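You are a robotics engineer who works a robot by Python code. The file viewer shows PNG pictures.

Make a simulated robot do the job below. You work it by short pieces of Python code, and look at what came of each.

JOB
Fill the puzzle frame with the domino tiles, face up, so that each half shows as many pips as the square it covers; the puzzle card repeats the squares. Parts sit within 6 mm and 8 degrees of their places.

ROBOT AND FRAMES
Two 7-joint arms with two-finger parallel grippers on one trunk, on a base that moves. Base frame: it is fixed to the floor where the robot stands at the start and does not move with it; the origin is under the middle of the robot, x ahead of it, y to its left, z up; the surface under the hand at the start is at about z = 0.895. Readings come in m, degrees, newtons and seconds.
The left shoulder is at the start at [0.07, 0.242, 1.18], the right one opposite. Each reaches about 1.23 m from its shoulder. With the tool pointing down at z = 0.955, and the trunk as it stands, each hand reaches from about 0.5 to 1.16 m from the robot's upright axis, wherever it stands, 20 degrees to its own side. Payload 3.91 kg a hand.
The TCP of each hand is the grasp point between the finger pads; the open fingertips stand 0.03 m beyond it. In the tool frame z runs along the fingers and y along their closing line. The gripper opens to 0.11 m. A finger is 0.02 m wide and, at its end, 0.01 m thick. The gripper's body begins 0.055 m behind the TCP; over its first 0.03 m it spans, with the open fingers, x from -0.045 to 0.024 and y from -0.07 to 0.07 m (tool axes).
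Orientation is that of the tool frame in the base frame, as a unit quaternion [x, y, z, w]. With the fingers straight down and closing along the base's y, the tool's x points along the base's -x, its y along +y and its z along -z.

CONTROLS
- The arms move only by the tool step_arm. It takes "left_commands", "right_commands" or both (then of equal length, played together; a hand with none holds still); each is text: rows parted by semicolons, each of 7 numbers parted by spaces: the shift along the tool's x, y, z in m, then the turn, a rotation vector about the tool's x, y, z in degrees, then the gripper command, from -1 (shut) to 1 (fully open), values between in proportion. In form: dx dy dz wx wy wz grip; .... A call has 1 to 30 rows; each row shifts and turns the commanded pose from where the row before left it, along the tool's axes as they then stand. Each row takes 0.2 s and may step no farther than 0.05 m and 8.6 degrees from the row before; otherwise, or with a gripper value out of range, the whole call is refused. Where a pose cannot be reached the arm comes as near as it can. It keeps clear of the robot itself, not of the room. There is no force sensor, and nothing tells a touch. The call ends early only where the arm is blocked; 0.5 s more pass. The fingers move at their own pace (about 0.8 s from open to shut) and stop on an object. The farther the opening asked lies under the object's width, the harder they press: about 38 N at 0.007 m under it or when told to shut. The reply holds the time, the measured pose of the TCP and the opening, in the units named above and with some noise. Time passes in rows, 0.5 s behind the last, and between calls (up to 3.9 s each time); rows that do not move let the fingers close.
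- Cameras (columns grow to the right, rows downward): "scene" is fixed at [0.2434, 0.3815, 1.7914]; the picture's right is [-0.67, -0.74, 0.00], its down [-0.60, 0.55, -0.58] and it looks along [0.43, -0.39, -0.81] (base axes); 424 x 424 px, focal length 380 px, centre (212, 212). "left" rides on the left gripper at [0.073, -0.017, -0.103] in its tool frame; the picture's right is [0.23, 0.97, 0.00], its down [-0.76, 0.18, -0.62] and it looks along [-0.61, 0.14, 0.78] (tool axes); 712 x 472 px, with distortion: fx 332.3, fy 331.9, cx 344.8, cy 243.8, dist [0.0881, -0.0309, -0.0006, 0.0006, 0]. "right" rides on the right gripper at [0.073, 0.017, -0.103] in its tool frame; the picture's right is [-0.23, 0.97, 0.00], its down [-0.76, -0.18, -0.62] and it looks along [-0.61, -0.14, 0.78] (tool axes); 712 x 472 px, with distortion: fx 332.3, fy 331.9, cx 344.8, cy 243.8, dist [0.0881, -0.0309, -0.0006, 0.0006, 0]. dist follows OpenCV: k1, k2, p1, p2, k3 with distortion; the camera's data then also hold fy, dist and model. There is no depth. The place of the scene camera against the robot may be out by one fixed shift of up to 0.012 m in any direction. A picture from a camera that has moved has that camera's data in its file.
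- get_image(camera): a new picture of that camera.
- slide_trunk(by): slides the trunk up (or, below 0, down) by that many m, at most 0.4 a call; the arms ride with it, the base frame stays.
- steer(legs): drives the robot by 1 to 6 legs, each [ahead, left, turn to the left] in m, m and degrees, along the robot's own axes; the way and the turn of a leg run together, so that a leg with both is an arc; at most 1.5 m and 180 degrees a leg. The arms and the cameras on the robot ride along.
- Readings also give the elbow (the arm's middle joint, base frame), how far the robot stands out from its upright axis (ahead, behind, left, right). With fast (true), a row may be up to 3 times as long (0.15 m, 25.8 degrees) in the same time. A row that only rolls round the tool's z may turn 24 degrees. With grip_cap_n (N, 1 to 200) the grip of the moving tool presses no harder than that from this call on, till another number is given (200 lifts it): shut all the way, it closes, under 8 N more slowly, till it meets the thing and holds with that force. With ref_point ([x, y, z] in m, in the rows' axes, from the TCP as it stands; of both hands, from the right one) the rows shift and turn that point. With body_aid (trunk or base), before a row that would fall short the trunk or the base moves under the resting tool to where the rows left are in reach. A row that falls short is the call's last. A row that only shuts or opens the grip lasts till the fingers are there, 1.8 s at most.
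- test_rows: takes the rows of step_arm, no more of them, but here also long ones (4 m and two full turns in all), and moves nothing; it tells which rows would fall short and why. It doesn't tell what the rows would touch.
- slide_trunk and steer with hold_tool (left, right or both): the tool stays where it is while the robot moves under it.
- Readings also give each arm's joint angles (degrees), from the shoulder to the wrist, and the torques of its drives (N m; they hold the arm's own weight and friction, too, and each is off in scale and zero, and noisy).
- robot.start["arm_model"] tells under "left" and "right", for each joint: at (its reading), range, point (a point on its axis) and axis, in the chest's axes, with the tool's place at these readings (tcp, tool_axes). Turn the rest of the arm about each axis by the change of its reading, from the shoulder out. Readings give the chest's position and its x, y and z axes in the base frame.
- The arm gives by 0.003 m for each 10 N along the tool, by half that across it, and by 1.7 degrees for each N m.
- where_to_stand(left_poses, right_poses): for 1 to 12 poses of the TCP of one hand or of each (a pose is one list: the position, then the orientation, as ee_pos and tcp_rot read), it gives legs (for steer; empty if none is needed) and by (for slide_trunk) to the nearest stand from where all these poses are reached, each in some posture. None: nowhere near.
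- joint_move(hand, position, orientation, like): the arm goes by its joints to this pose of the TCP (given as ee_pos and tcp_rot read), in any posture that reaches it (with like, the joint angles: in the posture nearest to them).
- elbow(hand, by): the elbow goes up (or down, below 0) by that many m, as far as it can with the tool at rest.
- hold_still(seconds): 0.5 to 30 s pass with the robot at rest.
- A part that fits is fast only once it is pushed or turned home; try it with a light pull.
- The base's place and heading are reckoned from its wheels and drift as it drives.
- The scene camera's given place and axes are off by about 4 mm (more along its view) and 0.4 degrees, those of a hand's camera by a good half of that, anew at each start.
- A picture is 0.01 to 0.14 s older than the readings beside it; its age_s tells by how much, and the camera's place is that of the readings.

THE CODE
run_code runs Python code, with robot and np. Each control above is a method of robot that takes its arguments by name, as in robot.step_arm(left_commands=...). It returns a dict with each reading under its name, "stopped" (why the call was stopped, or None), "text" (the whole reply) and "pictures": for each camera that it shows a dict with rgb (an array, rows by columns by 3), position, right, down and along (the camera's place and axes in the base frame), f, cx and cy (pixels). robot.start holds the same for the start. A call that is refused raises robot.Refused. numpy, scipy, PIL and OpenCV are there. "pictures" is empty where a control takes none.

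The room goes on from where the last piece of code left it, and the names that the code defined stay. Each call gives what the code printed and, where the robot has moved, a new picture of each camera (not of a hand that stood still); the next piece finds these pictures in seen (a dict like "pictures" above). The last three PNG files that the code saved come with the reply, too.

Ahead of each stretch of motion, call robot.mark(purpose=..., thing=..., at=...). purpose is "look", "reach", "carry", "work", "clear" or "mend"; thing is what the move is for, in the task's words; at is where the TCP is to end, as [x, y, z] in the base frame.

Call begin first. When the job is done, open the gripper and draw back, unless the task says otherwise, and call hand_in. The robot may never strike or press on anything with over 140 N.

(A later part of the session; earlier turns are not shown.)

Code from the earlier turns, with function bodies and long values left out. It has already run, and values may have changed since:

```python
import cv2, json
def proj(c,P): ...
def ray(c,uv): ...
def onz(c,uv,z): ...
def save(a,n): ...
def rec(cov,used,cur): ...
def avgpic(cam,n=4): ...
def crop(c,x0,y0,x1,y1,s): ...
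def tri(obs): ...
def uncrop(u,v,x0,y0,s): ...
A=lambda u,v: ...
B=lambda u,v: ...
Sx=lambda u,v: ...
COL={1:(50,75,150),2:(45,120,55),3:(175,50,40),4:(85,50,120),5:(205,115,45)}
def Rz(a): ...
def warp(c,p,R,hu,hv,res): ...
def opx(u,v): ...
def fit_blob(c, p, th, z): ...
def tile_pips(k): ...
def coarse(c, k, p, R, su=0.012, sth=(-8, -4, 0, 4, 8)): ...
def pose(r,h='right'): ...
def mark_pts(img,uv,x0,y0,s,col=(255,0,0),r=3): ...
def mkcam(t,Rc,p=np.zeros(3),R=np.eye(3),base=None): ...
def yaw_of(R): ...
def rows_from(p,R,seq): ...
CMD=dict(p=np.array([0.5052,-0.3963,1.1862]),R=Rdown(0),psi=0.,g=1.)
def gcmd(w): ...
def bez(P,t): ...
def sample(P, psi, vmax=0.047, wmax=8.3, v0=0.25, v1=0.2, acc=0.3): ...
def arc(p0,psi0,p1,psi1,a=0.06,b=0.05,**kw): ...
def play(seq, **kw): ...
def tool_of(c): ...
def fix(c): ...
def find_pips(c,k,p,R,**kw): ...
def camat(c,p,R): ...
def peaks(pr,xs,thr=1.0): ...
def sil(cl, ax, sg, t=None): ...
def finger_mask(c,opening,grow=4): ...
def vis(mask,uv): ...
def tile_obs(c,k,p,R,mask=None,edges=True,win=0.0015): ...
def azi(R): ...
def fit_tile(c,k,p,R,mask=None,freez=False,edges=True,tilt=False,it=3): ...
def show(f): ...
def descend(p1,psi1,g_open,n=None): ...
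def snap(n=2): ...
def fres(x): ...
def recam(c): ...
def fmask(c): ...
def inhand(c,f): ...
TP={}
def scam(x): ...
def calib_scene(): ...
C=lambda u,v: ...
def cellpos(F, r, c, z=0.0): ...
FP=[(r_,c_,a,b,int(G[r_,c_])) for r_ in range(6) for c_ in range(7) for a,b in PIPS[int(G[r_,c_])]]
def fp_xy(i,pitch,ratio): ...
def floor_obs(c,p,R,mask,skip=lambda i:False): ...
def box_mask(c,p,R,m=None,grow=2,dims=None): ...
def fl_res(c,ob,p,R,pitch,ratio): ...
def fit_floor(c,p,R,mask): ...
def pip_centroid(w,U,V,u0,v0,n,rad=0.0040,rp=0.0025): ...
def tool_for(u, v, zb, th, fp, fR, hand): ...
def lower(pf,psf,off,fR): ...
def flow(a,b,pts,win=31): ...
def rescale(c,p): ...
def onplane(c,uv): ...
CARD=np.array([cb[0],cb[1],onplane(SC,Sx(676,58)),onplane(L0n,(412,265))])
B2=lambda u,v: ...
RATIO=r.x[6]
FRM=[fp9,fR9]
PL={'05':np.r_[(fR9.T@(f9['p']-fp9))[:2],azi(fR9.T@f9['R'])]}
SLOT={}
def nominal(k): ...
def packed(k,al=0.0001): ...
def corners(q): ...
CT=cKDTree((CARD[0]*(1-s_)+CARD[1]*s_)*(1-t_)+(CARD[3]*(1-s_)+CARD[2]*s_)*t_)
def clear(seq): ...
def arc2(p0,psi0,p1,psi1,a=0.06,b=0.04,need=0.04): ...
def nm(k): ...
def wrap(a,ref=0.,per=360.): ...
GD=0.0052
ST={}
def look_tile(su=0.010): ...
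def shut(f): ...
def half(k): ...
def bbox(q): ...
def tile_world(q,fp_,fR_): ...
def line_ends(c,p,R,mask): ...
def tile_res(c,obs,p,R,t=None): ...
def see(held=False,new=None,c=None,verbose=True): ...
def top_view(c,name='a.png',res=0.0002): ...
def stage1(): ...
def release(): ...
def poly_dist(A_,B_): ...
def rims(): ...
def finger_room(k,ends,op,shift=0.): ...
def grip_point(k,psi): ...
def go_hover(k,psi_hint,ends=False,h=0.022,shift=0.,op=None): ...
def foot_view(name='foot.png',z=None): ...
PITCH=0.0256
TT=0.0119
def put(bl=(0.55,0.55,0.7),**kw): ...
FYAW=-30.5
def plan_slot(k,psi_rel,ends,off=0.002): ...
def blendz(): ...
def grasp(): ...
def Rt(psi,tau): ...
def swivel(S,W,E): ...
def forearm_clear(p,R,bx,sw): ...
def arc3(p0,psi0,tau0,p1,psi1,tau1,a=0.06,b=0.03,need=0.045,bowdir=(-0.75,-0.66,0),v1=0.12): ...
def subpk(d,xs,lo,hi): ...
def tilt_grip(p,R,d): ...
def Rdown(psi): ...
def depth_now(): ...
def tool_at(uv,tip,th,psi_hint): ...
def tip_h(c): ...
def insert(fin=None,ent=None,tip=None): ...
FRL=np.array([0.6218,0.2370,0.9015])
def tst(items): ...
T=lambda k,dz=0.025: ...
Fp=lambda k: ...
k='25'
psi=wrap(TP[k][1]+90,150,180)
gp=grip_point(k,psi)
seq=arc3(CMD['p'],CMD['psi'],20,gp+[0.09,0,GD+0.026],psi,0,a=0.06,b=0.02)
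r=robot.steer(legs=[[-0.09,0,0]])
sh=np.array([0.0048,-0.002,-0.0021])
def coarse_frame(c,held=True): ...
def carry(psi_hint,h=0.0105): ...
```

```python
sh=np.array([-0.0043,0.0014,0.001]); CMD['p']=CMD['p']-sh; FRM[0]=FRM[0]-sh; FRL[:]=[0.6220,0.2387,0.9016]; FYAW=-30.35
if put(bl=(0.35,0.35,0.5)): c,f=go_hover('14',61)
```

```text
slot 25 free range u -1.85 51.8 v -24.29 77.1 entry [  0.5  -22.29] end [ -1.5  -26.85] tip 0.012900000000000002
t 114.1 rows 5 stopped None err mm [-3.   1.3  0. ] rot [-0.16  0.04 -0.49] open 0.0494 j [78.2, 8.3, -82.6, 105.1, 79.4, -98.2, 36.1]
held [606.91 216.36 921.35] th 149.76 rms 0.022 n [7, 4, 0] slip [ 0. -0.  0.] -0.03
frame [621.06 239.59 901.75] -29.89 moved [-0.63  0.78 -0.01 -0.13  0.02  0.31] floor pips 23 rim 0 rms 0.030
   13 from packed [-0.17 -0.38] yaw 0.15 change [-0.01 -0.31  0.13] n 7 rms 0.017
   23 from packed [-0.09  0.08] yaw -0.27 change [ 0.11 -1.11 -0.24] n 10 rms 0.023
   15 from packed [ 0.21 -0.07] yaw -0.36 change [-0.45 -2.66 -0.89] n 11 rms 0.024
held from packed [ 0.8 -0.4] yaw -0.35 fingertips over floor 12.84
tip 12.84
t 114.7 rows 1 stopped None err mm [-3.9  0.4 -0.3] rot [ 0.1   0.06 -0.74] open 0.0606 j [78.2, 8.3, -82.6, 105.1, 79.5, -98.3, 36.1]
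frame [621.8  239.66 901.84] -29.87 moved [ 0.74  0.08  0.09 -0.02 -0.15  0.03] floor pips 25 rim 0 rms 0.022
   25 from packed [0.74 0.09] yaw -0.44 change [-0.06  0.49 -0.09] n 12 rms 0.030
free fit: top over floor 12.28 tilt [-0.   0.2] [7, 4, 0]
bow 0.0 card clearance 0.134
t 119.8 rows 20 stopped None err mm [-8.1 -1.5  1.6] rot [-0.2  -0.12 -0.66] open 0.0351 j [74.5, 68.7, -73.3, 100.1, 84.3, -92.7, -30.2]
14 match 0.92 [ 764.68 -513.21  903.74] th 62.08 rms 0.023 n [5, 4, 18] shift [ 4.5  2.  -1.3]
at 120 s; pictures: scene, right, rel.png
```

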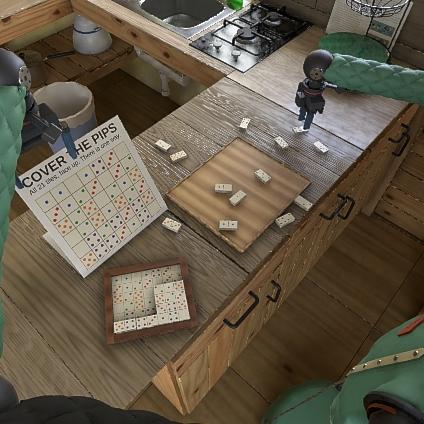

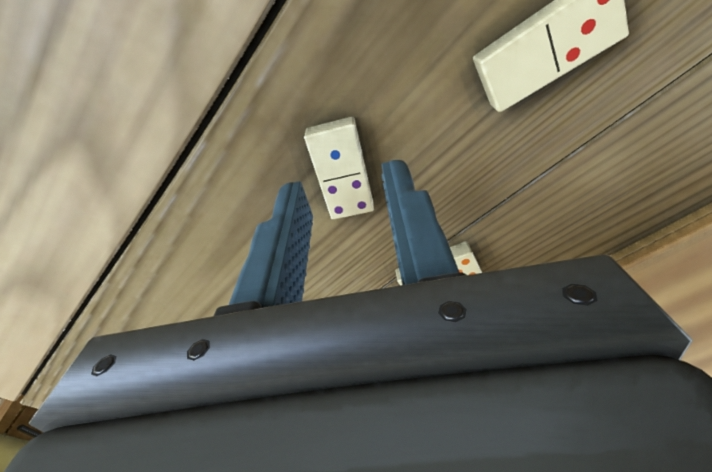

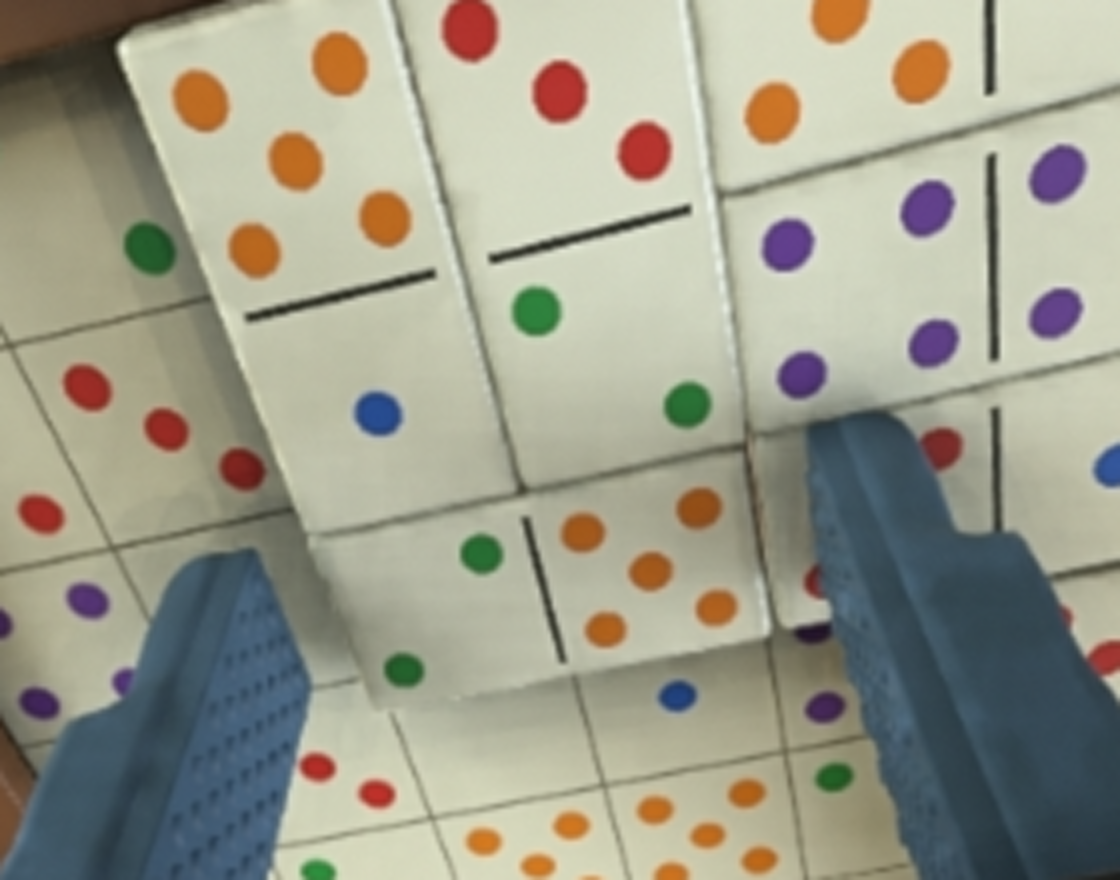

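```python
Q=Rz(-0.42); piv=np.array([0.607,0.216,0])
CMD['p']=piv+Q@(CMD['p']-piv); CMD['R']=Q@CMD['R']; CMD['psi']-=0.42
TP['14']=(piv+Q@(TP['14'][0]-piv),TP['14'][1]-0.42); FYAW=-30.4; print(TP['14'],FRL)
if grasp(): c=carry(149.6); top_view(c)
```

```text
(array([ 0.75933063, -0.51434573,  0.90374003]), 61.664243156614546) [0.62173195 0.23903653 0.90171822]
t 121.1 rows 4 stopped None err mm [-2.9  1.5  2.1] rot [-0.16  0.04 -0.33] open 0.0351 j [72.6, 68.0, -73.8, 99.3, 83.2, -90.6, -31.2]
before closing [ 759.94 -514.81  904.92] th 61.72 rms 0.023 n [5, 4, 18] [ 0.12 -0.75 24.4 ]
t 122.4 rows 1 stopped None err mm [-3.1  1.9  2.1] rot [-0.16  0.04  0.18] open 0.0244 j [74.6, 68.2, -76.0, 99.4, 83.9, -90.2, -31.5]
in hand [ 759.17 -514.69  904.74] th 61.57 rms 0.023 n [5, 4, 9] [ 3.700e-01 -2.000e-02  2.458e+01]
slot 14 free range u -26.56 51.8 v -1.57 77.1 entry [-24.56   0.43] end [-26.6   -1.75] tip 0.012900000000000002
bow 0.0 card clearance 0.134
t 127.9 rows 21 stopped None err mm [-5.1 -0.5  1.3] rot [-0.11  0.03  0.28] open 0.0244 j [80.5, 4.5, -84.0, 102.1, 81.0, -97.1, -53.4]
coarse [1.2 1.  0. ] 0.084 66
held [600.76 251.82 930.54] th 149.60 rms 0.014 n [4, 4, 0] slip [-0.   -0.02  0.  ] 0.0
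frame [622.24 240.16 900.47] -30.67 moved [-0.69  0.09 -1.25  0.16  0.07 -0.27] floor pips 27 rim 0 rms 0.022
held from packed [2.11 0.87] yaw 0.28 fingertips over floor 24.59
at 128 s; pictures: scene, right, a.png
```

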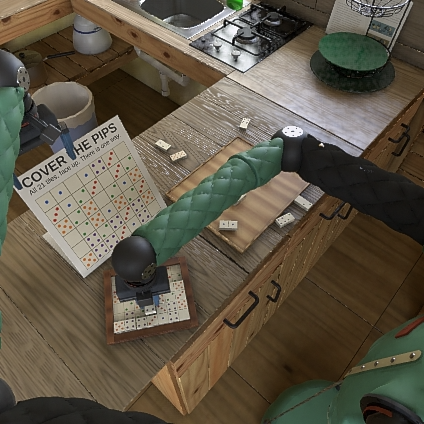

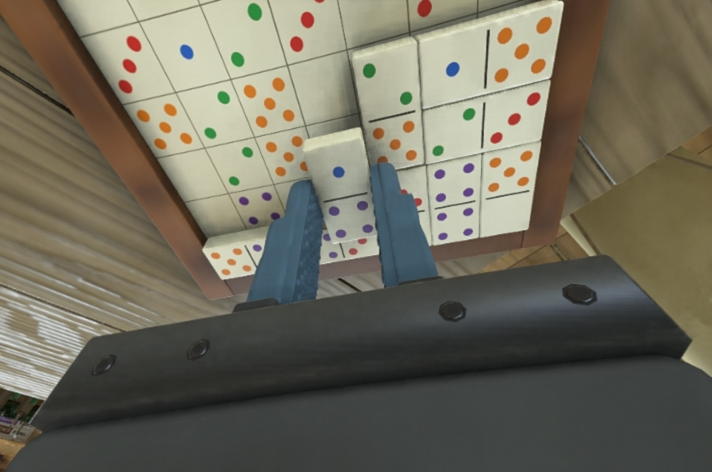

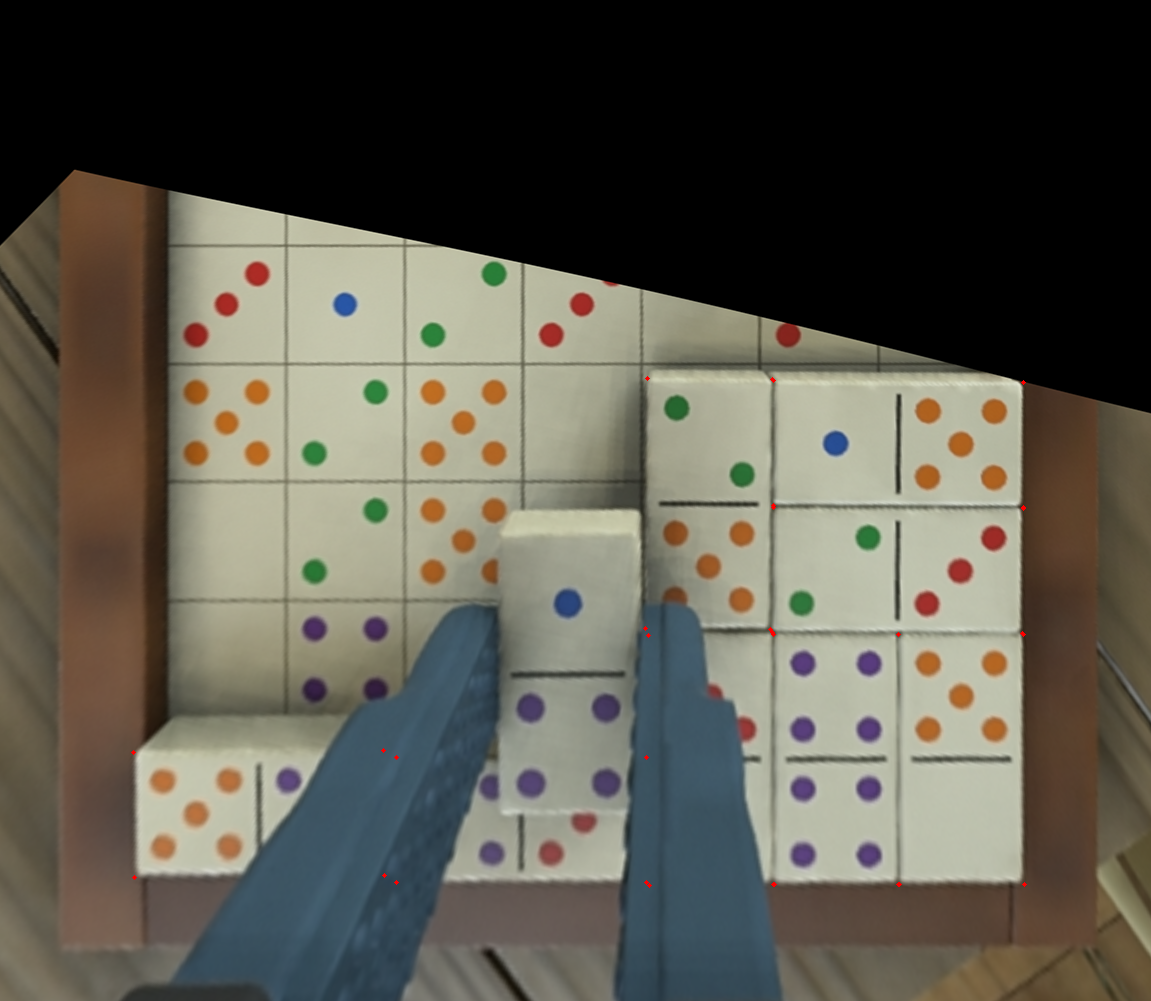

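```python
if put(): c,f=go_hover('24',168,ends=True,shift=0.003,op=0.058); foot_view()
```

```text
slot 14 free range u -26.47 51.8 v -1.49 77.1 entry [-24.47   0.51] end [-26.6   -1.75] tip 0.012900000000000002
t 129.2 rows 5 stopped None err mm [-4.4 -0.2  0.5] rot [-0.22  0.06 -0.02] open 0.0244 j [79.8, 4.5, -84.6, 102.2, 80.3, -96.6, -52.9]
held [598.21 251.56 919.73] th 149.34 rms 0.014 n [4, 4, 0] slip [-0. -0.  0.] 0.01
frame [621.68 239.95 901.36] -30.46 moved [-0.28  0.41  0.01  0.07 -0.05  0.22] floor pips 28 rim 0 rms 0.022
   25 from packed [ 0.69 -0.11] yaw -0.2 change [-0.1  -0.25  0.28] n 10 rms 0.017
held from packed [ 0.44 -0.09] yaw -0.21 fingertips over floor 12.9
tip 12.9
t 130.1 rows 1 stopped None err mm [-4.8 -0.3  1.4] rot [-0.06 -0.22 -0.02] open 0.0342 j [79.7, 4.5, -84.6, 102.4, 80.1, -96.5, -52.8]
frame [622.3  239.92 901.36] -30.49 moved [ 0.62 -0.03  0.   -0.15  0.12 -0.03] floor pips 27 rim 0 rms 0.023
   34 from packed [0.22 0.02] yaw 0.08 change [-0.02  0.02  0.28] n 10 rms 0.036
   14 from packed [0.37 0.23] yaw 0.74 change [-0.08  0.32  0.95] n 10 rms 0.012
free fit: top over floor 11.74 tilt [ 0.2 -0.1] [5, 4, 0]
bow 0.0 card clearance 0.152
t 134.0 rows 14 stopped None err mm [-4.1  0.5  0.7] rot [ 0.33 -0.15 -0.24] open 0.0583 j [76.6, 56.0, -79.3, 135.1, 83.8, -94.6, -89.8]
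24 match 0.93 [ 547.73 -188.88  905.59] th 78.13 rms 0.027 n [6, 4, 17] shift [-0.8  2.1  0.6]
at 134 s; pictures: scene, right, rel.png, foot.png
```

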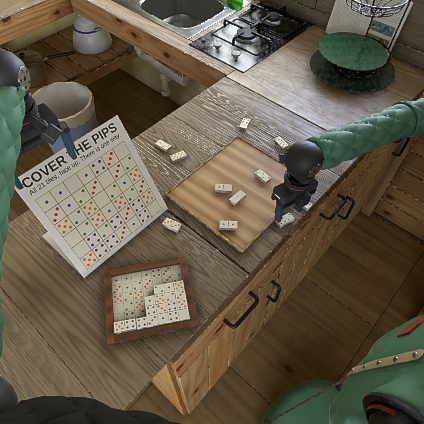

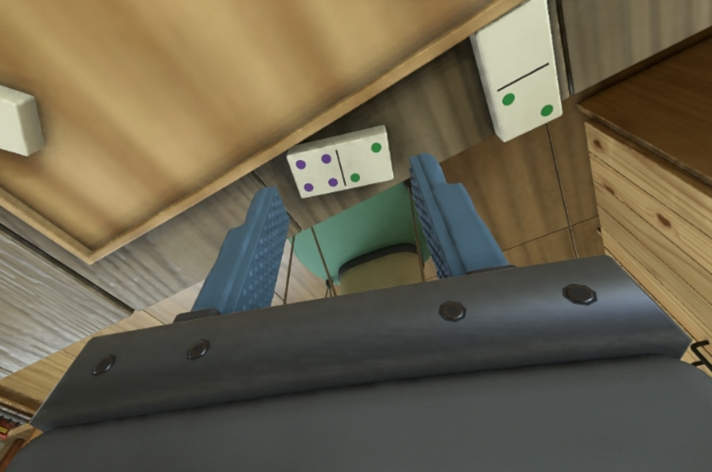

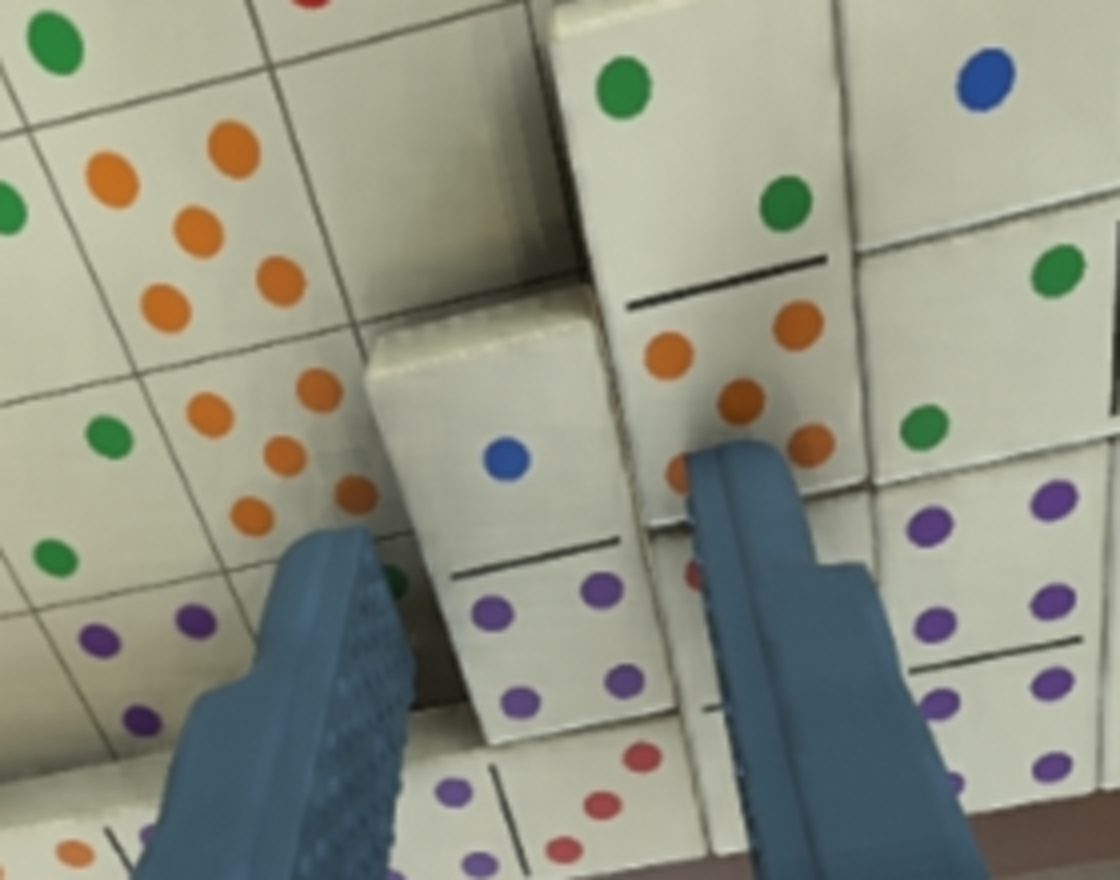

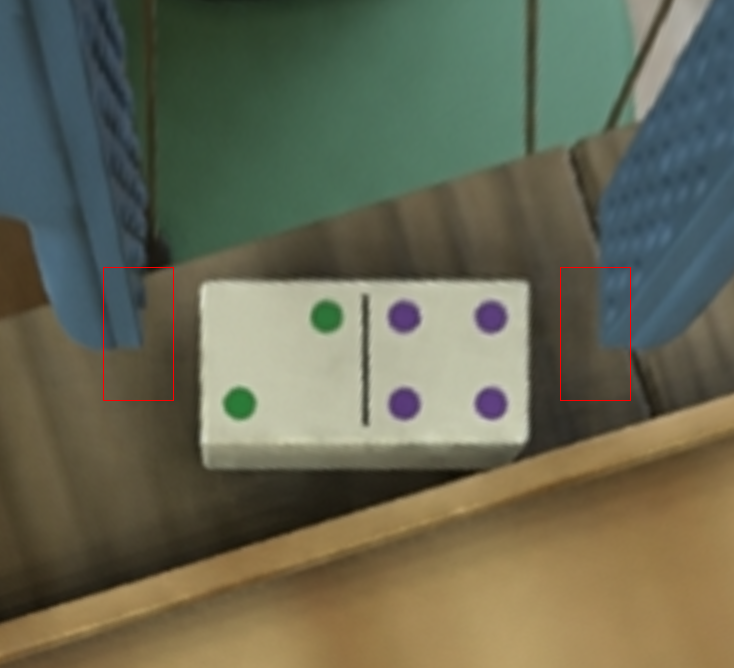

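```python
if grasp(): c=carry(149.6)
```

```text
t 135.0 rows 4 stopped None err mm [-4.6  0.8  0.3] rot [ 0.33 -0.15 -0.3 ] open 0.0583 j [74.5, 55.7, -80.6, 135.0, 80.8, -93.3, -89.7]
before closing [ 549.05 -189.64  905.19] th 78.18 rms 0.036 n [6, 4, 17] [ 4.45  0.47 25.06]
t 136.2 rows 1 stopped None err mm [-4.1  2.1  0.4] rot [-0.14 -0.22 -0.19] open 0.0493 j [74.5, 55.5, -80.8, 135.0, 80.5, -93.6, -89.5]
in hand [ 549.52 -189.27  906.13] th 78.33 rms 0.032 n [6, 4, 11] [4.830e+00 2.000e-02 2.412e+01]
slot 24 free range u -37.43 64.3 v 36.3 64.6 entry [-35.43  38.3 ] end [-39.15  35.9 ] tip 0.012900000000000002
bow 0.0 card clearance 0.142
t 140.3 rows 15 stopped None err mm [-4.5  1.6 -0.3] rot [-0.01 -0.47  0.11] open 0.0493 j [80.4, 0.1, -84.2, 97.1, 80.0, -96.8, -53.7]
coarse [-0.5 -0.9  0. ] 0.06 57
held [610.77 290.47 930.67] th 59.62 rms 0.028 n [6, 4, 0] slip [ 0.05 -0.03  0.  ] 0.02
frame [622.04 238.49 901.79] -30.51 moved [ 0.64 -0.17  0.4   0.03  0.48 -0.11] floor pips 20 rim 0 rms 0.021
held from packed [2.85 3.06] yaw 0.12 fingertips over floor 22.84
at 140 s; pictures: scene, right
```

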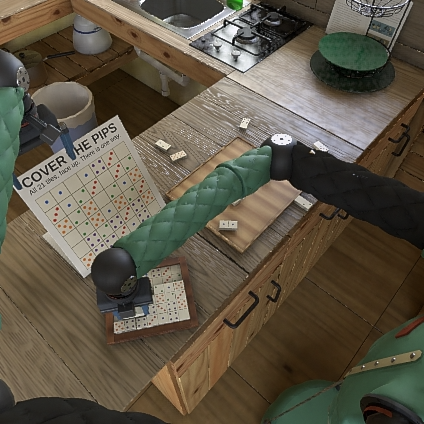

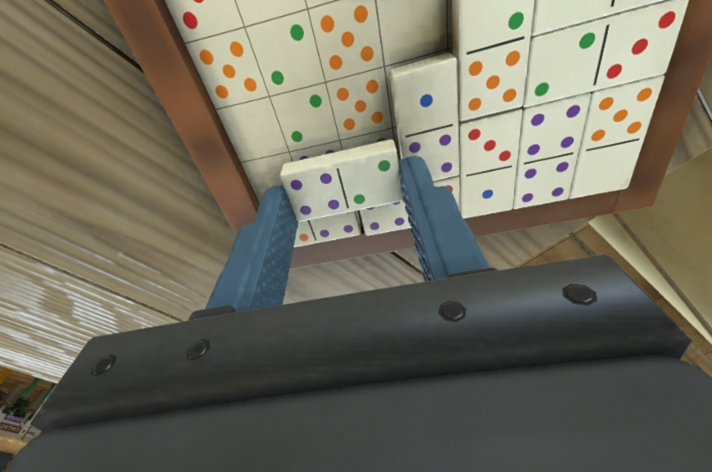

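```python
def carry(psi_hint,h=0.0105,away=None):
    FRM[0]=FRL.copy(); FRM[1]=Rz(FYAW)
    k=ST['k']; ent,fin,tip=plan_slot(k,psi_hint-azi(FRM[1]),ST['ends'])
    p,psi=tool_at(ent,TT+0.001+h,SLOT[k]['th'],psi_hint); assert abs(psi-psi_hint)<20,psi
    robot.mark(purpose='carry',thing=nm(k),at=tool_at(fin,tip,SLOT[k]['th'],psi_hint)[0].round(4).tolist())
    s0=CMD['p'] if away is None else CMD['p']+np.array(away); pre=[] if away is None else [(s0,CMD['psi'],CMD['g'])]
    P,ps=arc2(s0,CMD['psi'],p,psi,a=0.075 if away is None else 0.06,b=0.045)
    r=play(pre+[(q,a,CMD['g']) for q,a in zip(P,ps)])
    c=snap(2); coarse_frame(c); return see(held=True,c=c)
if put(): c,f=go_hover('02',183); foot_view()
```

```text
slot 24 free range u -37.5 64.3 v 36.3 64.6 entry [-35.5  38.3] end [-39.15  35.9 ] tip 0.012900000000000002
t 141.7 rows 5 stopped None err mm [-3.5  0.2  0.7] rot [-0.15 -0.55  0.35] open 0.0493 j [79.8, 0.3, -84.7, 97.4, 79.3, -96.4, -53.5]
held [606.61 289.85 920.45] th 59.50 rms 0.027 n [6, 4, 0] slip [-0.  0.  0.] 0.01
frame [620.11 239.12 901.34] -30.64 moved [-1.86  0.06 -0.17  0.05  0.04 -0.13] floor pips 18 rim 0 rms 0.016
   34 from packed [-0.11  0.08] yaw -0.02 change [-0.32 -0.02  0.06] n 2 rms 0.011
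   45 from packed [1.23 2.21] yaw 0.14 change [-0.36 -0.08 -0.24] n 5 rms 0.009
   14 from packed [-0.1  -0.06] yaw 0.43 change [-0.44 -0.3  -0.27] n 7 rms 0.008
held from packed [1.52 0.81] yaw 0.14 fingertips over floor 13.0
tip 13.0
t 142.2 rows 1 stopped None err mm [-4.2  1.4  0.5] rot [-0.23 -0.41  0.35] open 0.0581 j [79.8, 0.2, -84.8, 97.4, 79.4, -96.5, -53.5]
frame [620.98 239.   901.3 ] -30.67 moved [ 0.87 -0.12 -0.04  0.11 -0.08 -0.03] floor pips 18 rim 0 rms 0.020
   34 from packed [-0.05 -0.22] yaw 0.02 change [ 0.06 -0.3   0.04] n 9 rms 0.024
   45 from packed [1.11 2.21] yaw -0.18 change [-0.12  0.   -0.32] n 10 rms 0.028
   14 from packed [-0.   -0.11] yaw 0.07 change [ 0.1  -0.05 -0.36] n 7 rms 0.012
   24 from packed [1.06 0.91] yaw -0.28 change [-0.46  0.1  -0.42] n 11 rms 0.031
free fit: top over floor 12.15 tilt [-0.5 -0.2] [6, 4, 0]
bow 0.0 card clearance 0.145
t 146.4 rows 16 stopped None err mm [-4.1  1.8  1.5] rot [0.11 0.   0.17] open 0.0344 j [75.3, 65.6, -77.2, 134.7, 84.8, -93.6, -114.8]
02 match 0.93 [ 553.31 -276.55  905.24] th -175.80 rms 0.022 n [2, 4, 14] shift [ 1.4 -2.3  0.2]
at 146 s; pictures: scene, right, rel.png, foot.png
```

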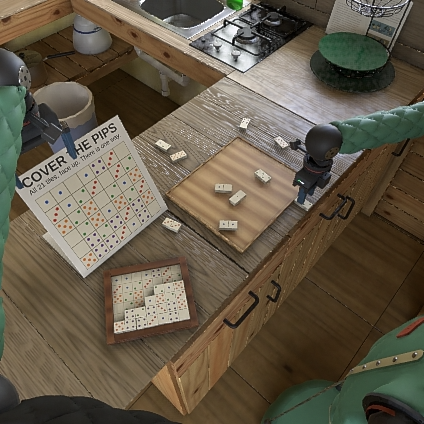

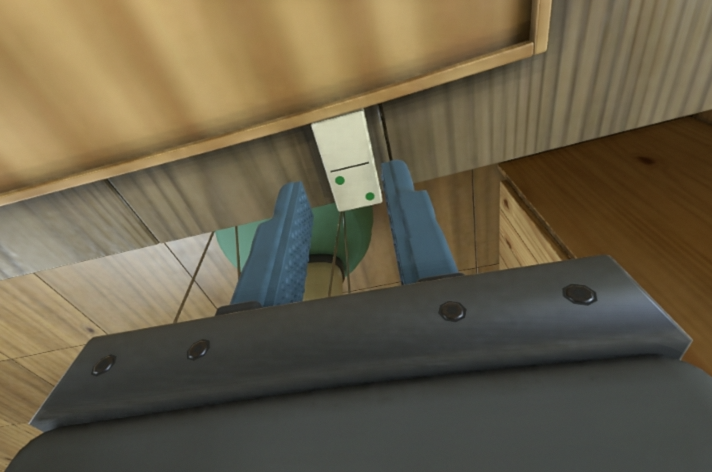

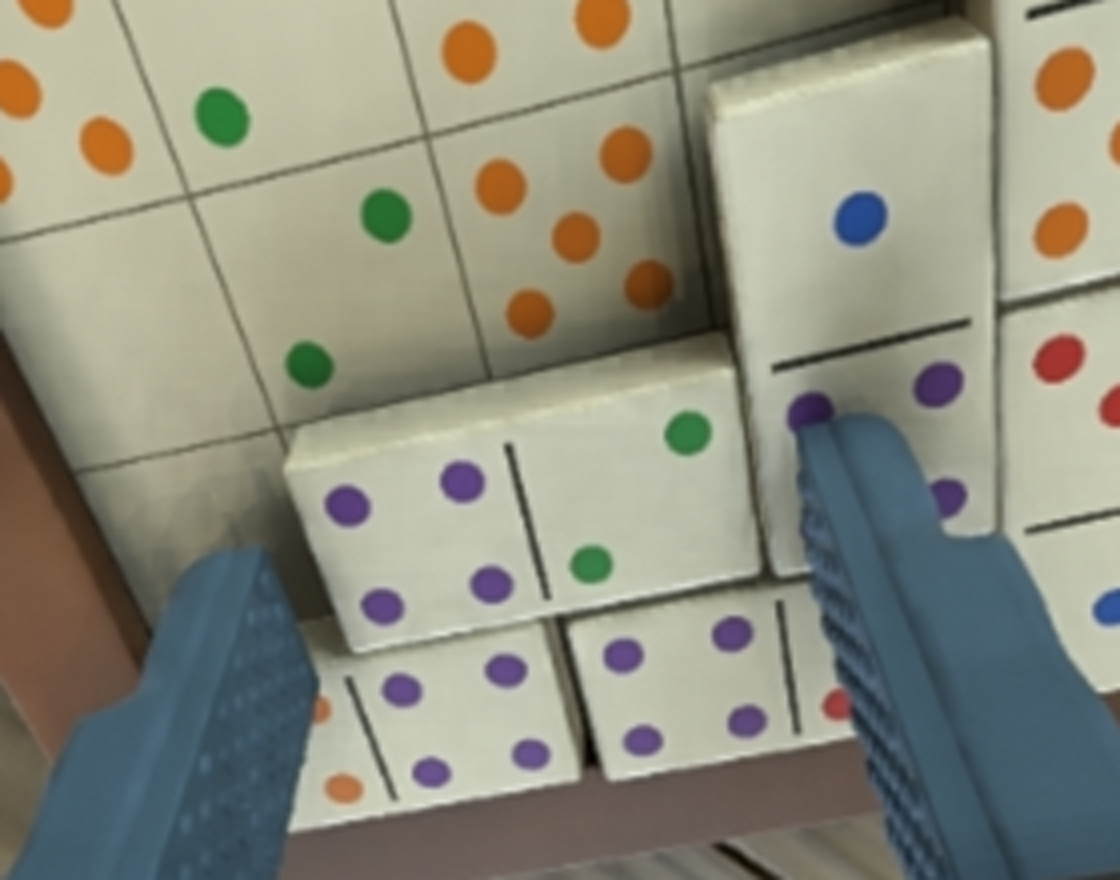

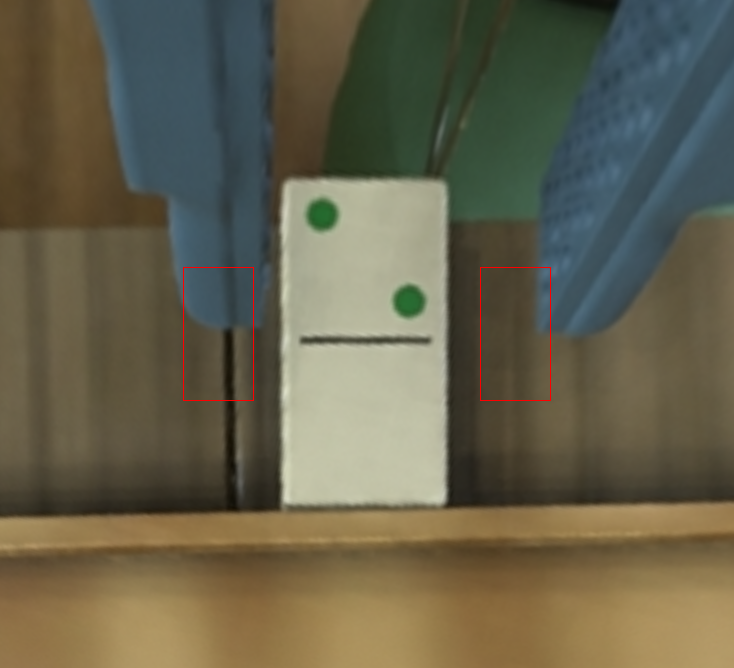

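```python
if grasp(): c=carry(149.6,away=(-0.002,0,0.012))
```

```text
t 147.5 rows 4 stopped None err mm [-4.1  2.   1.9] rot [-0.11 -0.23 -0.18] open 0.0344 j [73.2, 65.7, -78.4, 134.2, 81.6, -92.0, -116.4]
before closing [ 552.39 -275.95  905.43] th -175.61 rms 0.034 n [2, 4, 15] [-0.87 -0.66 24.64]
t 148.8 rows 1 stopped None err mm [-4.5  1.9  1.8] rot [ 0.    0.   -0.18] open 0.0245 j [73.1, 65.7, -78.3, 134.1, 81.9, -91.9, -116.6]
in hand [ 553.35 -276.5   905.76] th -175.62 rms 0.025 n [2, 4, 6] [ 0.05 -0.04 24.31]
slot 02 free range u 48.78 51.8 v -77.1 77.1 entry [ 50.29 -75.05] end [ 48.7  -77.05] tip 0.0092
bow 0.0 card clearance 0.135
t 152.5 rows 14 stopped None err mm [-4.8 -0.3  1.6] rot [ 0.3  -0.2   0.21] open 0.0244 j [79.7, 15.3, -82.0, 108.8, 81.4, -97.8, -57.5]
coarse [ 0.6 -0.9  0. ] 0.204 42
held [626.92 148.98 930.52] th 149.68 rms 0.021 n [2, 4, 0] slip [ 0.05 -0.03  0.  ] 0.08
frame [621.8  239.75 900.3 ] -30.7 moved [-0.28  1.49 -1.13 -0.17  0.1  -0.3 ] floor pips 36 rim 0 rms 0.024
held from packed [2.06 1.52] yaw 0.38 fingertips over floor 24.27
at 153 s; pictures: scene, right
```

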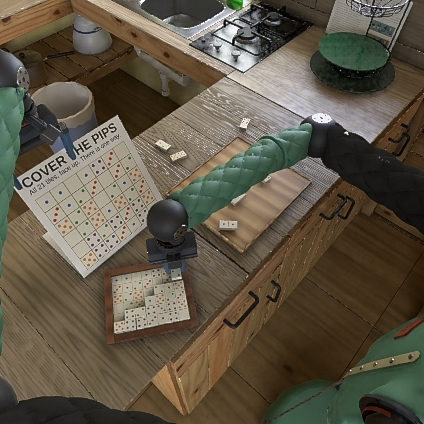

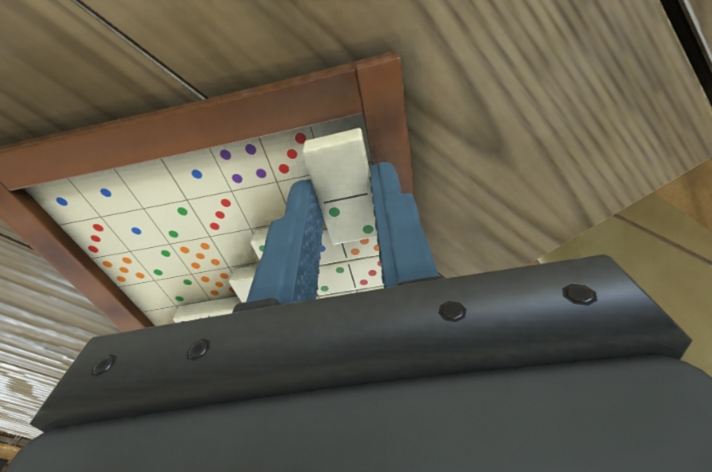

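```python
def free_range(k):
    h=half(k); lo=np.array([-3*PITCH,-3.5*PITCH]); hi=-lo.copy(); mine=SLOT[k]['cells']
    for j,q in PL.items():
        a,b=bbox(q)
        for (r_,c_) in SLOT[j]['cells']:
            for (r2,c2) in mine:
                if r_==r2+1 and c_==c2: lo[0]=max(lo[0],b[0])
                if c_==c2+1 and r_==r2: lo[1]=max(lo[1],b[1])
    return lo+h,hi-h
def insert(fin=None,ent=None,tip=None):
    k=ST['k']; e_,f_,t_=plan_slot(k,CMD['psi']-azi(FRM[1]),ST['ends'])
    fin=f_ if fin is None else np.array(fin); ent=e_ if ent is None else np.array(ent); tip=tip or t_
    cells=SLOT[k]['cells']; last=np.array([any(r_==0 for r_,c_ in cells),any(c_==0 for r_,c_ in cells)]); lo,hi=free_range(k)
    T_=lambda uv,t:tool_at(uv,t,SLOT[k]['th'],CMD['psi']); g=CMD['g']; below=TT-depth_now()
    if last.any():
        e1=np.where(last,lo+0.0026,ent); fin=np.where(last,np.minimum(lo+0.0007,hi-0.0024),fin); e2=np.where(last,fin,(ent+fin)/2)
        now=tip_h(ST['c'])-below
        seq=[(*T_(e1,below+max(0.0135,(now+0.0105)/2)),g),(*T_(e1,below+0.0103),g),(*T_((e1+e2)/2,below+0.0099),g),(*T_(e2,below+0.0096),g)]
        if tip<0.011: seq.append((*T_((e2+fin)/2,tip+0.002),g))
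        seq.append((*T_(fin,tip),g))
    else:
        pe,psi=T_(ent,tip); pf,_=T_(fin,tip); dz=CMD['p'][2]-pf[2]; up=np.array([0,0,dz])
        seq=[(pe+up*0.72,psi,g),(pe+up*0.35,psi,g),(pe+up*0.08,psi,g),((pe+pf)/2,psi,g),(pf,psi,g)]
    play(seq); ST['fin']=fin; ST['tip']=tip
    c=see(held=True); q=ST['q']; h=tip_h(c); gap=np.array([3*PITCH,3.5*PITCH])-bbox(q)[1]; print('tip',round(h*1000,2),'gap to far walls',(gap*1000).round(2))
    return np.abs(q[:2]-fin).max()<0.0021 and abs(h-tip)<0.0016 and abs(wrap(q[2],0,90))<1.5 and gap.min()>0.0007
if put(): c,f=go_hover('33',109,ends=True)
```

```text
slot 02 free range u 48.85 51.8 v -77.1 77.1 entry [ 50.33 -75.05] end [ 48.7  -77.05] tip 0.0092
t 154.1 rows 6 stopped None err mm [-4.8  0.7 -0.8] rot [ 0.11 -0.03  0.11] open 0.0244 j [78.8, 15.4, -82.7, 109.0, 80.3, -97.1, -57.0]
held [624.76 148.   916.25] th 149.36 rms 0.010 n [1, 4, 0] slip [-0.02 -0.01  0.  ] 0.06
frame [621.87 239.47 901.5 ] -30.6 moved [ 0.25  0.03  0.41  0.02 -0.04  0.1 ] floor pips 37 rim 0 rms 0.019
   15 from packed [-0.05 -0.22] yaw -0.1 change [-0.3   0.02 -0.22] n 7 rms 0.024
held from packed [ 0.36 -0.25] yaw -0.04 fingertips over floor 8.82
tip 8.82 gap to far walls [  2.73 154.38]
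t 154.7 rows 1 stopped None err mm [-4.4  0.7 -0.4] rot [ 0.11 -0.03  0.11] open 0.0342 j [78.8, 15.4, -82.7, 108.9, 80.4, -97.2, -57.1]
frame [621.47 239.46 901.18] -30.6 moved [-0.4  -0.02 -0.33  0.04 -0.03 -0.  ] floor pips 36 rim 0 rms 0.022
   23 from packed [-0.04 -0.22] yaw -0.04 change [-0.01  0.02 -0.32] n 4 rms 0.032
   02 from packed [0.34 0.2 ] yaw -0.17 change [-0.03  0.45 -0.13] n 7 rms 0.021
free fit: top over floor 16.36 tilt [-2.4 -3.9] [2, 4, 0]
bow 0.0 card clearance 0.027
t 156.8 rows 9 stopped None err mm [-5.4  0.4  1.6] rot [-0.29 -0.21  0.15] open 0.0596 j [79.3, 21.9, -79.1, 99.1, 80.3, -98.3, -34.0]
33 match 0.86 [755.09  59.73 905.33] th -161.77 rms 0.028 n [6, 4, 18] shift [ 1.6 -0.1  0.3]
at 157 s; pictures: scene, right, rel.png
```

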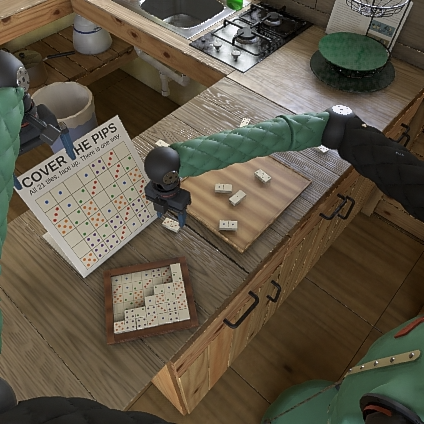

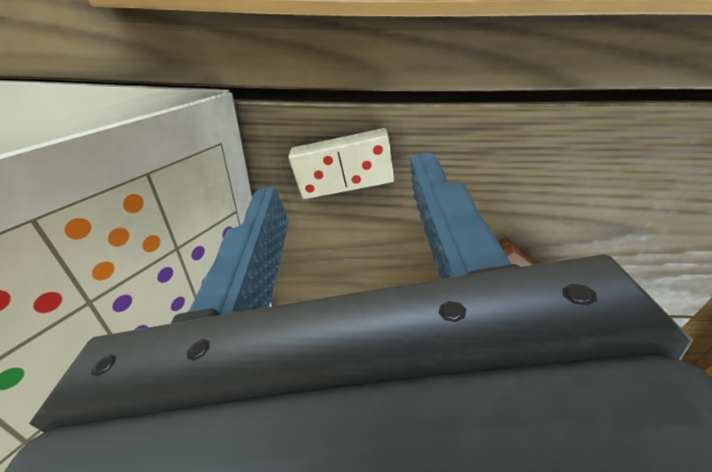

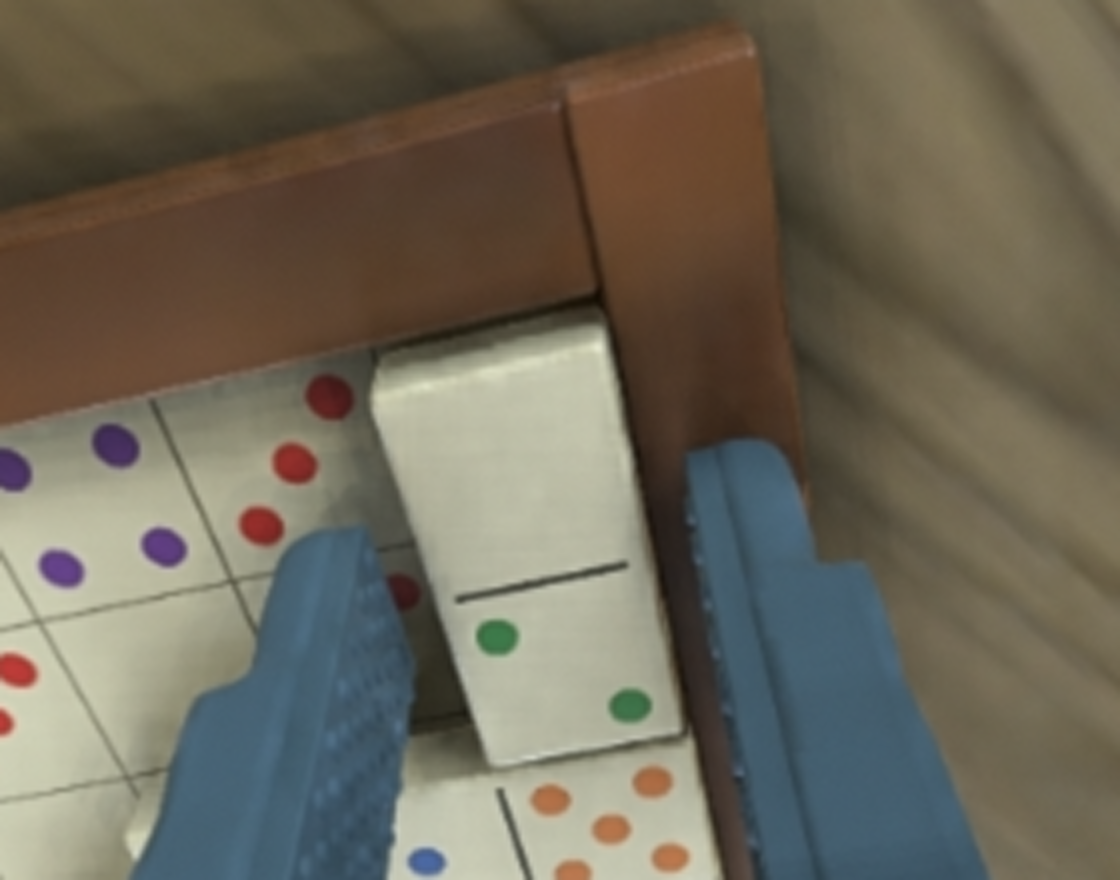

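```python
print(onz(c,[(232,92),(246,205)],0.8935),CARD[:2])
# card face pips, by size of the squares: compare with the card plane
psi=wrap(TP['33'][1]+90,109,180); gp=grip_point('33',psi)
body=np.array([[x,y,z] for x in(-0.045,0.024) for y in(-0.07,0.07) for z in(-0.055,-0.085)]+[[x,y,0.03] for x in(-0.01,0.01) for y in(-0.04,0.04)]+[[x,y,0.008] for x in(-0.01,0.01) for y in(-0.046,0.046)])
print(np.c_[body,CT.query(gp+body@Rdown(psi).T)[0]].round(3))
img=np.clip(c['rgb'],0,255).astype(np.uint8).copy()
for a,b in((0,1),(1,2)):
    for u,v in proj(c,CARD[a]+np.linspace(0,1,60)[:,None]*(CARD[b]-CARD[a])):
        if 0<u<712 and 0<v<472: cv2.circle(img,(int(u),int(v)),1,(255,0,0),-1)
save(cv2.resize(img[:340,:480],None,fx=2.5,fy=2.5),'a.png')
```

```text
[[0.80931622 0.03261622 0.8935    ]
 [0.80821065 0.09401476 0.8935    ]] [[0.78293992 0.33027477 0.894     ]
 [0.80765742 0.03115509 0.894     ]]
[[-0.045 -0.07  -0.055  0.038]
 [-0.045 -0.07  -0.085  0.052]
 [-0.045  0.07  -0.055  0.157]
 [-0.045  0.07  -0.085  0.171]
 [ 0.024 -0.07  -0.055  0.023]
 [ 0.024 -0.07  -0.085  0.038]
 [ 0.024  0.07  -0.055  0.143]
 [ 0.024  0.07  -0.085  0.157]
 [-0.01  -0.04   0.03   0.015]
 [-0.01   0.04   0.03   0.091]
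 [ 0.01  -0.04   0.03   0.011]
 [ 0.01   0.04   0.03   0.087]
 [-0.01  -0.046  0.008  0.02 ]
 [-0.01   0.046  0.008  0.101]
 [ 0.01  -0.046  0.008  0.016]
 [ 0.01   0.046  0.008  0.097]]
at 157 s; pictures: a.png
```

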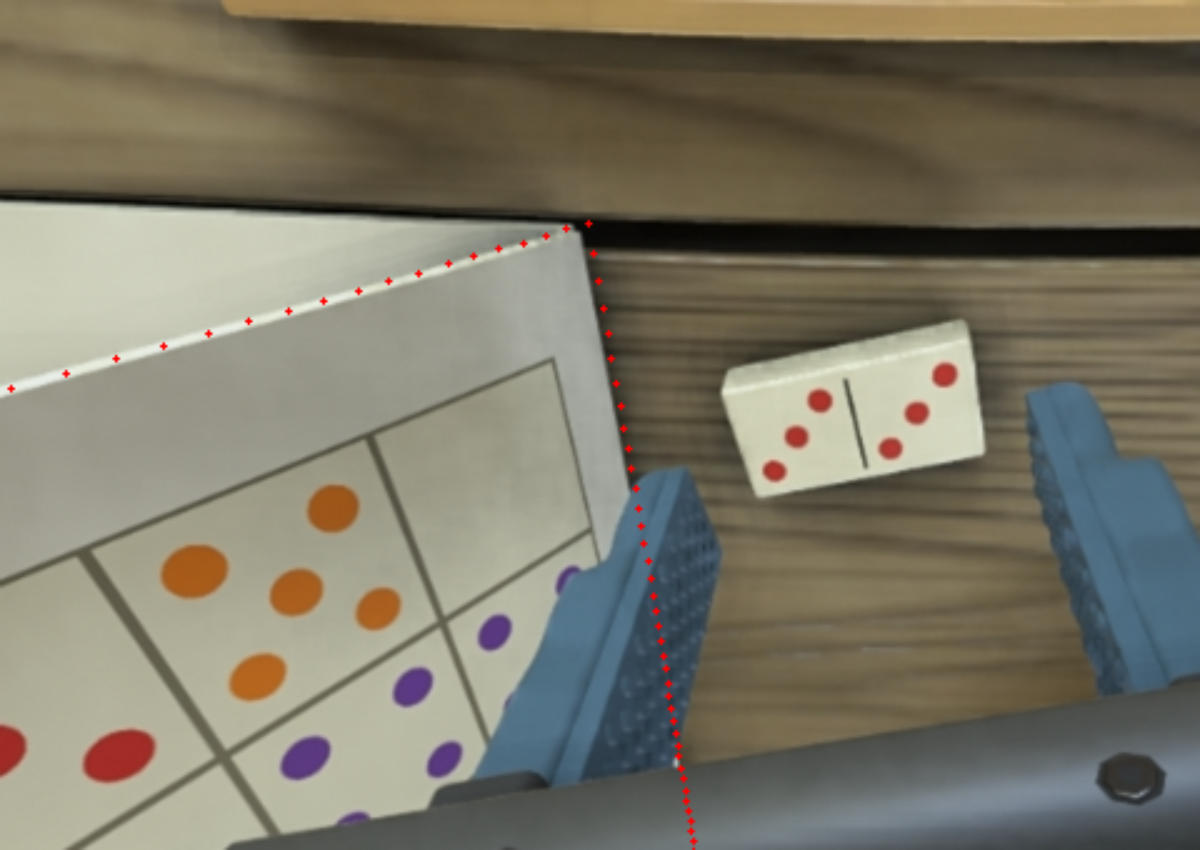

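```python
if grasp(): c=carry(59.6)
```

```text
t 158.1 rows 4 stopped None err mm [-5.3  0.6  1.4] rot [ 0.05 -0.32  0.06] open 0.0596 j [77.6, 21.9, -79.9, 98.6, 78.5, -96.8, -33.6]
before closing [753.96  59.38 905.28] th -161.87 rms 0.038 n [6, 4, 18] [-2.000e-02  1.190e+00  2.483e+01]
t 159.2 rows 1 stopped None err mm [-3.1  1.9  0.6] rot [ 0.05 -0.32  0.06] open 0.0492 j [77.6, 21.9, -79.9, 98.5, 78.4, -96.8, -33.6]
in hand [755.19  59.46 905.77] th -161.74 rms 0.037 n [6, 4, 12] [ 0.29 -0.   24.35]
slot 33 free range u 48.65 51.8 v -51.78 77.1 entry [ 50.23 -49.78] end [ 48.7  -51.95] tip 0.012900000000000002
bow 0.0 card clearance 0.017
t 161.7 rows 10 stopped None err mm [-3.1 -0.2  0.9] rot [-0.1  -0.06  0.01] open 0.0495 j [79.3, 12.7, -81.7, 105.1, 80.6, -98.4, 31.3]
coarse [-1.3  0.8  0. ] 0.131 54
held [639.72 171.04 930.27] th 149.58 rms 0.022 n [6, 4, 0] slip [-0.    0.02  0.  ] -0.02
frame [620.46 239.57 902.18] -30.44 moved [ 0.16 -0.57  0.96  0.09  0.17 -0.04] floor pips 6 rim 0 rms 0.016
held from packed [2.53 2.63] yaw 0.02 fingertips over floor 22.61
at 162 s; pictures: scene, right
```

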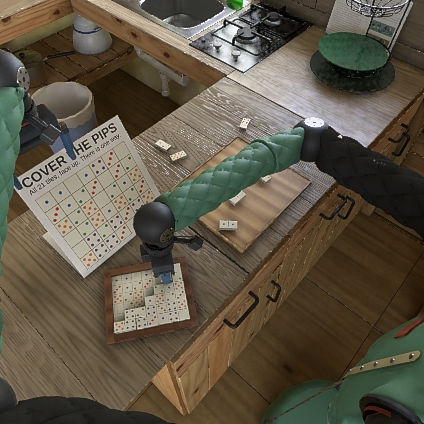

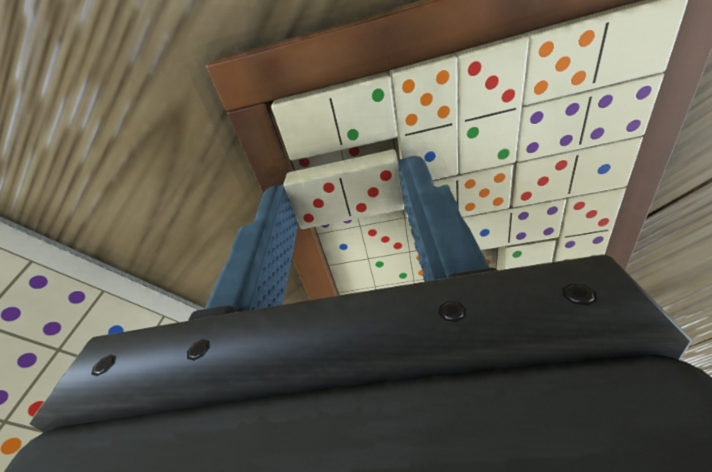

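```python
if put(): c,f=go_hover('04',28,ends=True)
```

```text
slot 33 free range u 48.58 51.8 v -51.65 77.1 entry [ 50.19 -49.65] end [ 48.7  -51.95] tip 0.012900000000000002
t 162.9 rows 5 stopped None err mm [-3.8  1.6  0.7] rot [-0.1  -0.06  0.04] open 0.0495 j [78.7, 12.9, -82.2, 105.5, 79.9, -98.0, 31.4]
held [637.3  169.67 919.89] th 149.56 rms 0.022 n [6, 4, 0] slip [-0. -0.  0.] 0.0
frame [621.06 239.82 901.55] -30.56 moved [-0.02  0.35  0.05 -0.    0.02 -0.12] floor pips 7 rim 0 rms 0.016
   02 from packed [0.29 0.15] yaw 0.09 change [ 0.02 -0.18  0.25] n 6 rms 0.016
held from packed [ 0.88 -0.2 ] yaw 0.12 fingertips over floor 12.86
tip 12.86 gap to far walls [  2.19 129.19]
t 163.5 rows 1 stopped None err mm [-3.6  0.9  2.1] rot [-0.2  -0.11  0.04] open 0.0596 j [79.2, 12.9, -82.6, 105.4, 80.3, -97.6, 31.4]
frame [620.51 239.69 901.01] -30.56 moved [-0.55 -0.12 -0.54 -0.   -0.02  0.  ] floor pips 8 rim 0 rms 0.018
   33 from packed [1.2  0.28] yaw 0.18 change [0.32 0.48 0.05] n 11 rms 0.026
free fit: top over floor 12.21 tilt [0.  0.3] [6, 4, 0]
bow 0.0 card clearance 0.078
t 168.1 rows 17 stopped None err mm [-3.2  0.5  0.7] rot [-0.11 -0.03 -0.28] open 0.0596 j [79.4, 48.0, -75.6, 80.8, 81.5, -94.8, 3.8]
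04 match 0.91 [ 909.84 -394.52  905.1 ] th -62.35 rms 0.030 n [4, 4, 18] shift [-0.6  0.2  0.1]
at 168 s; pictures: scene, right, rel.png
```

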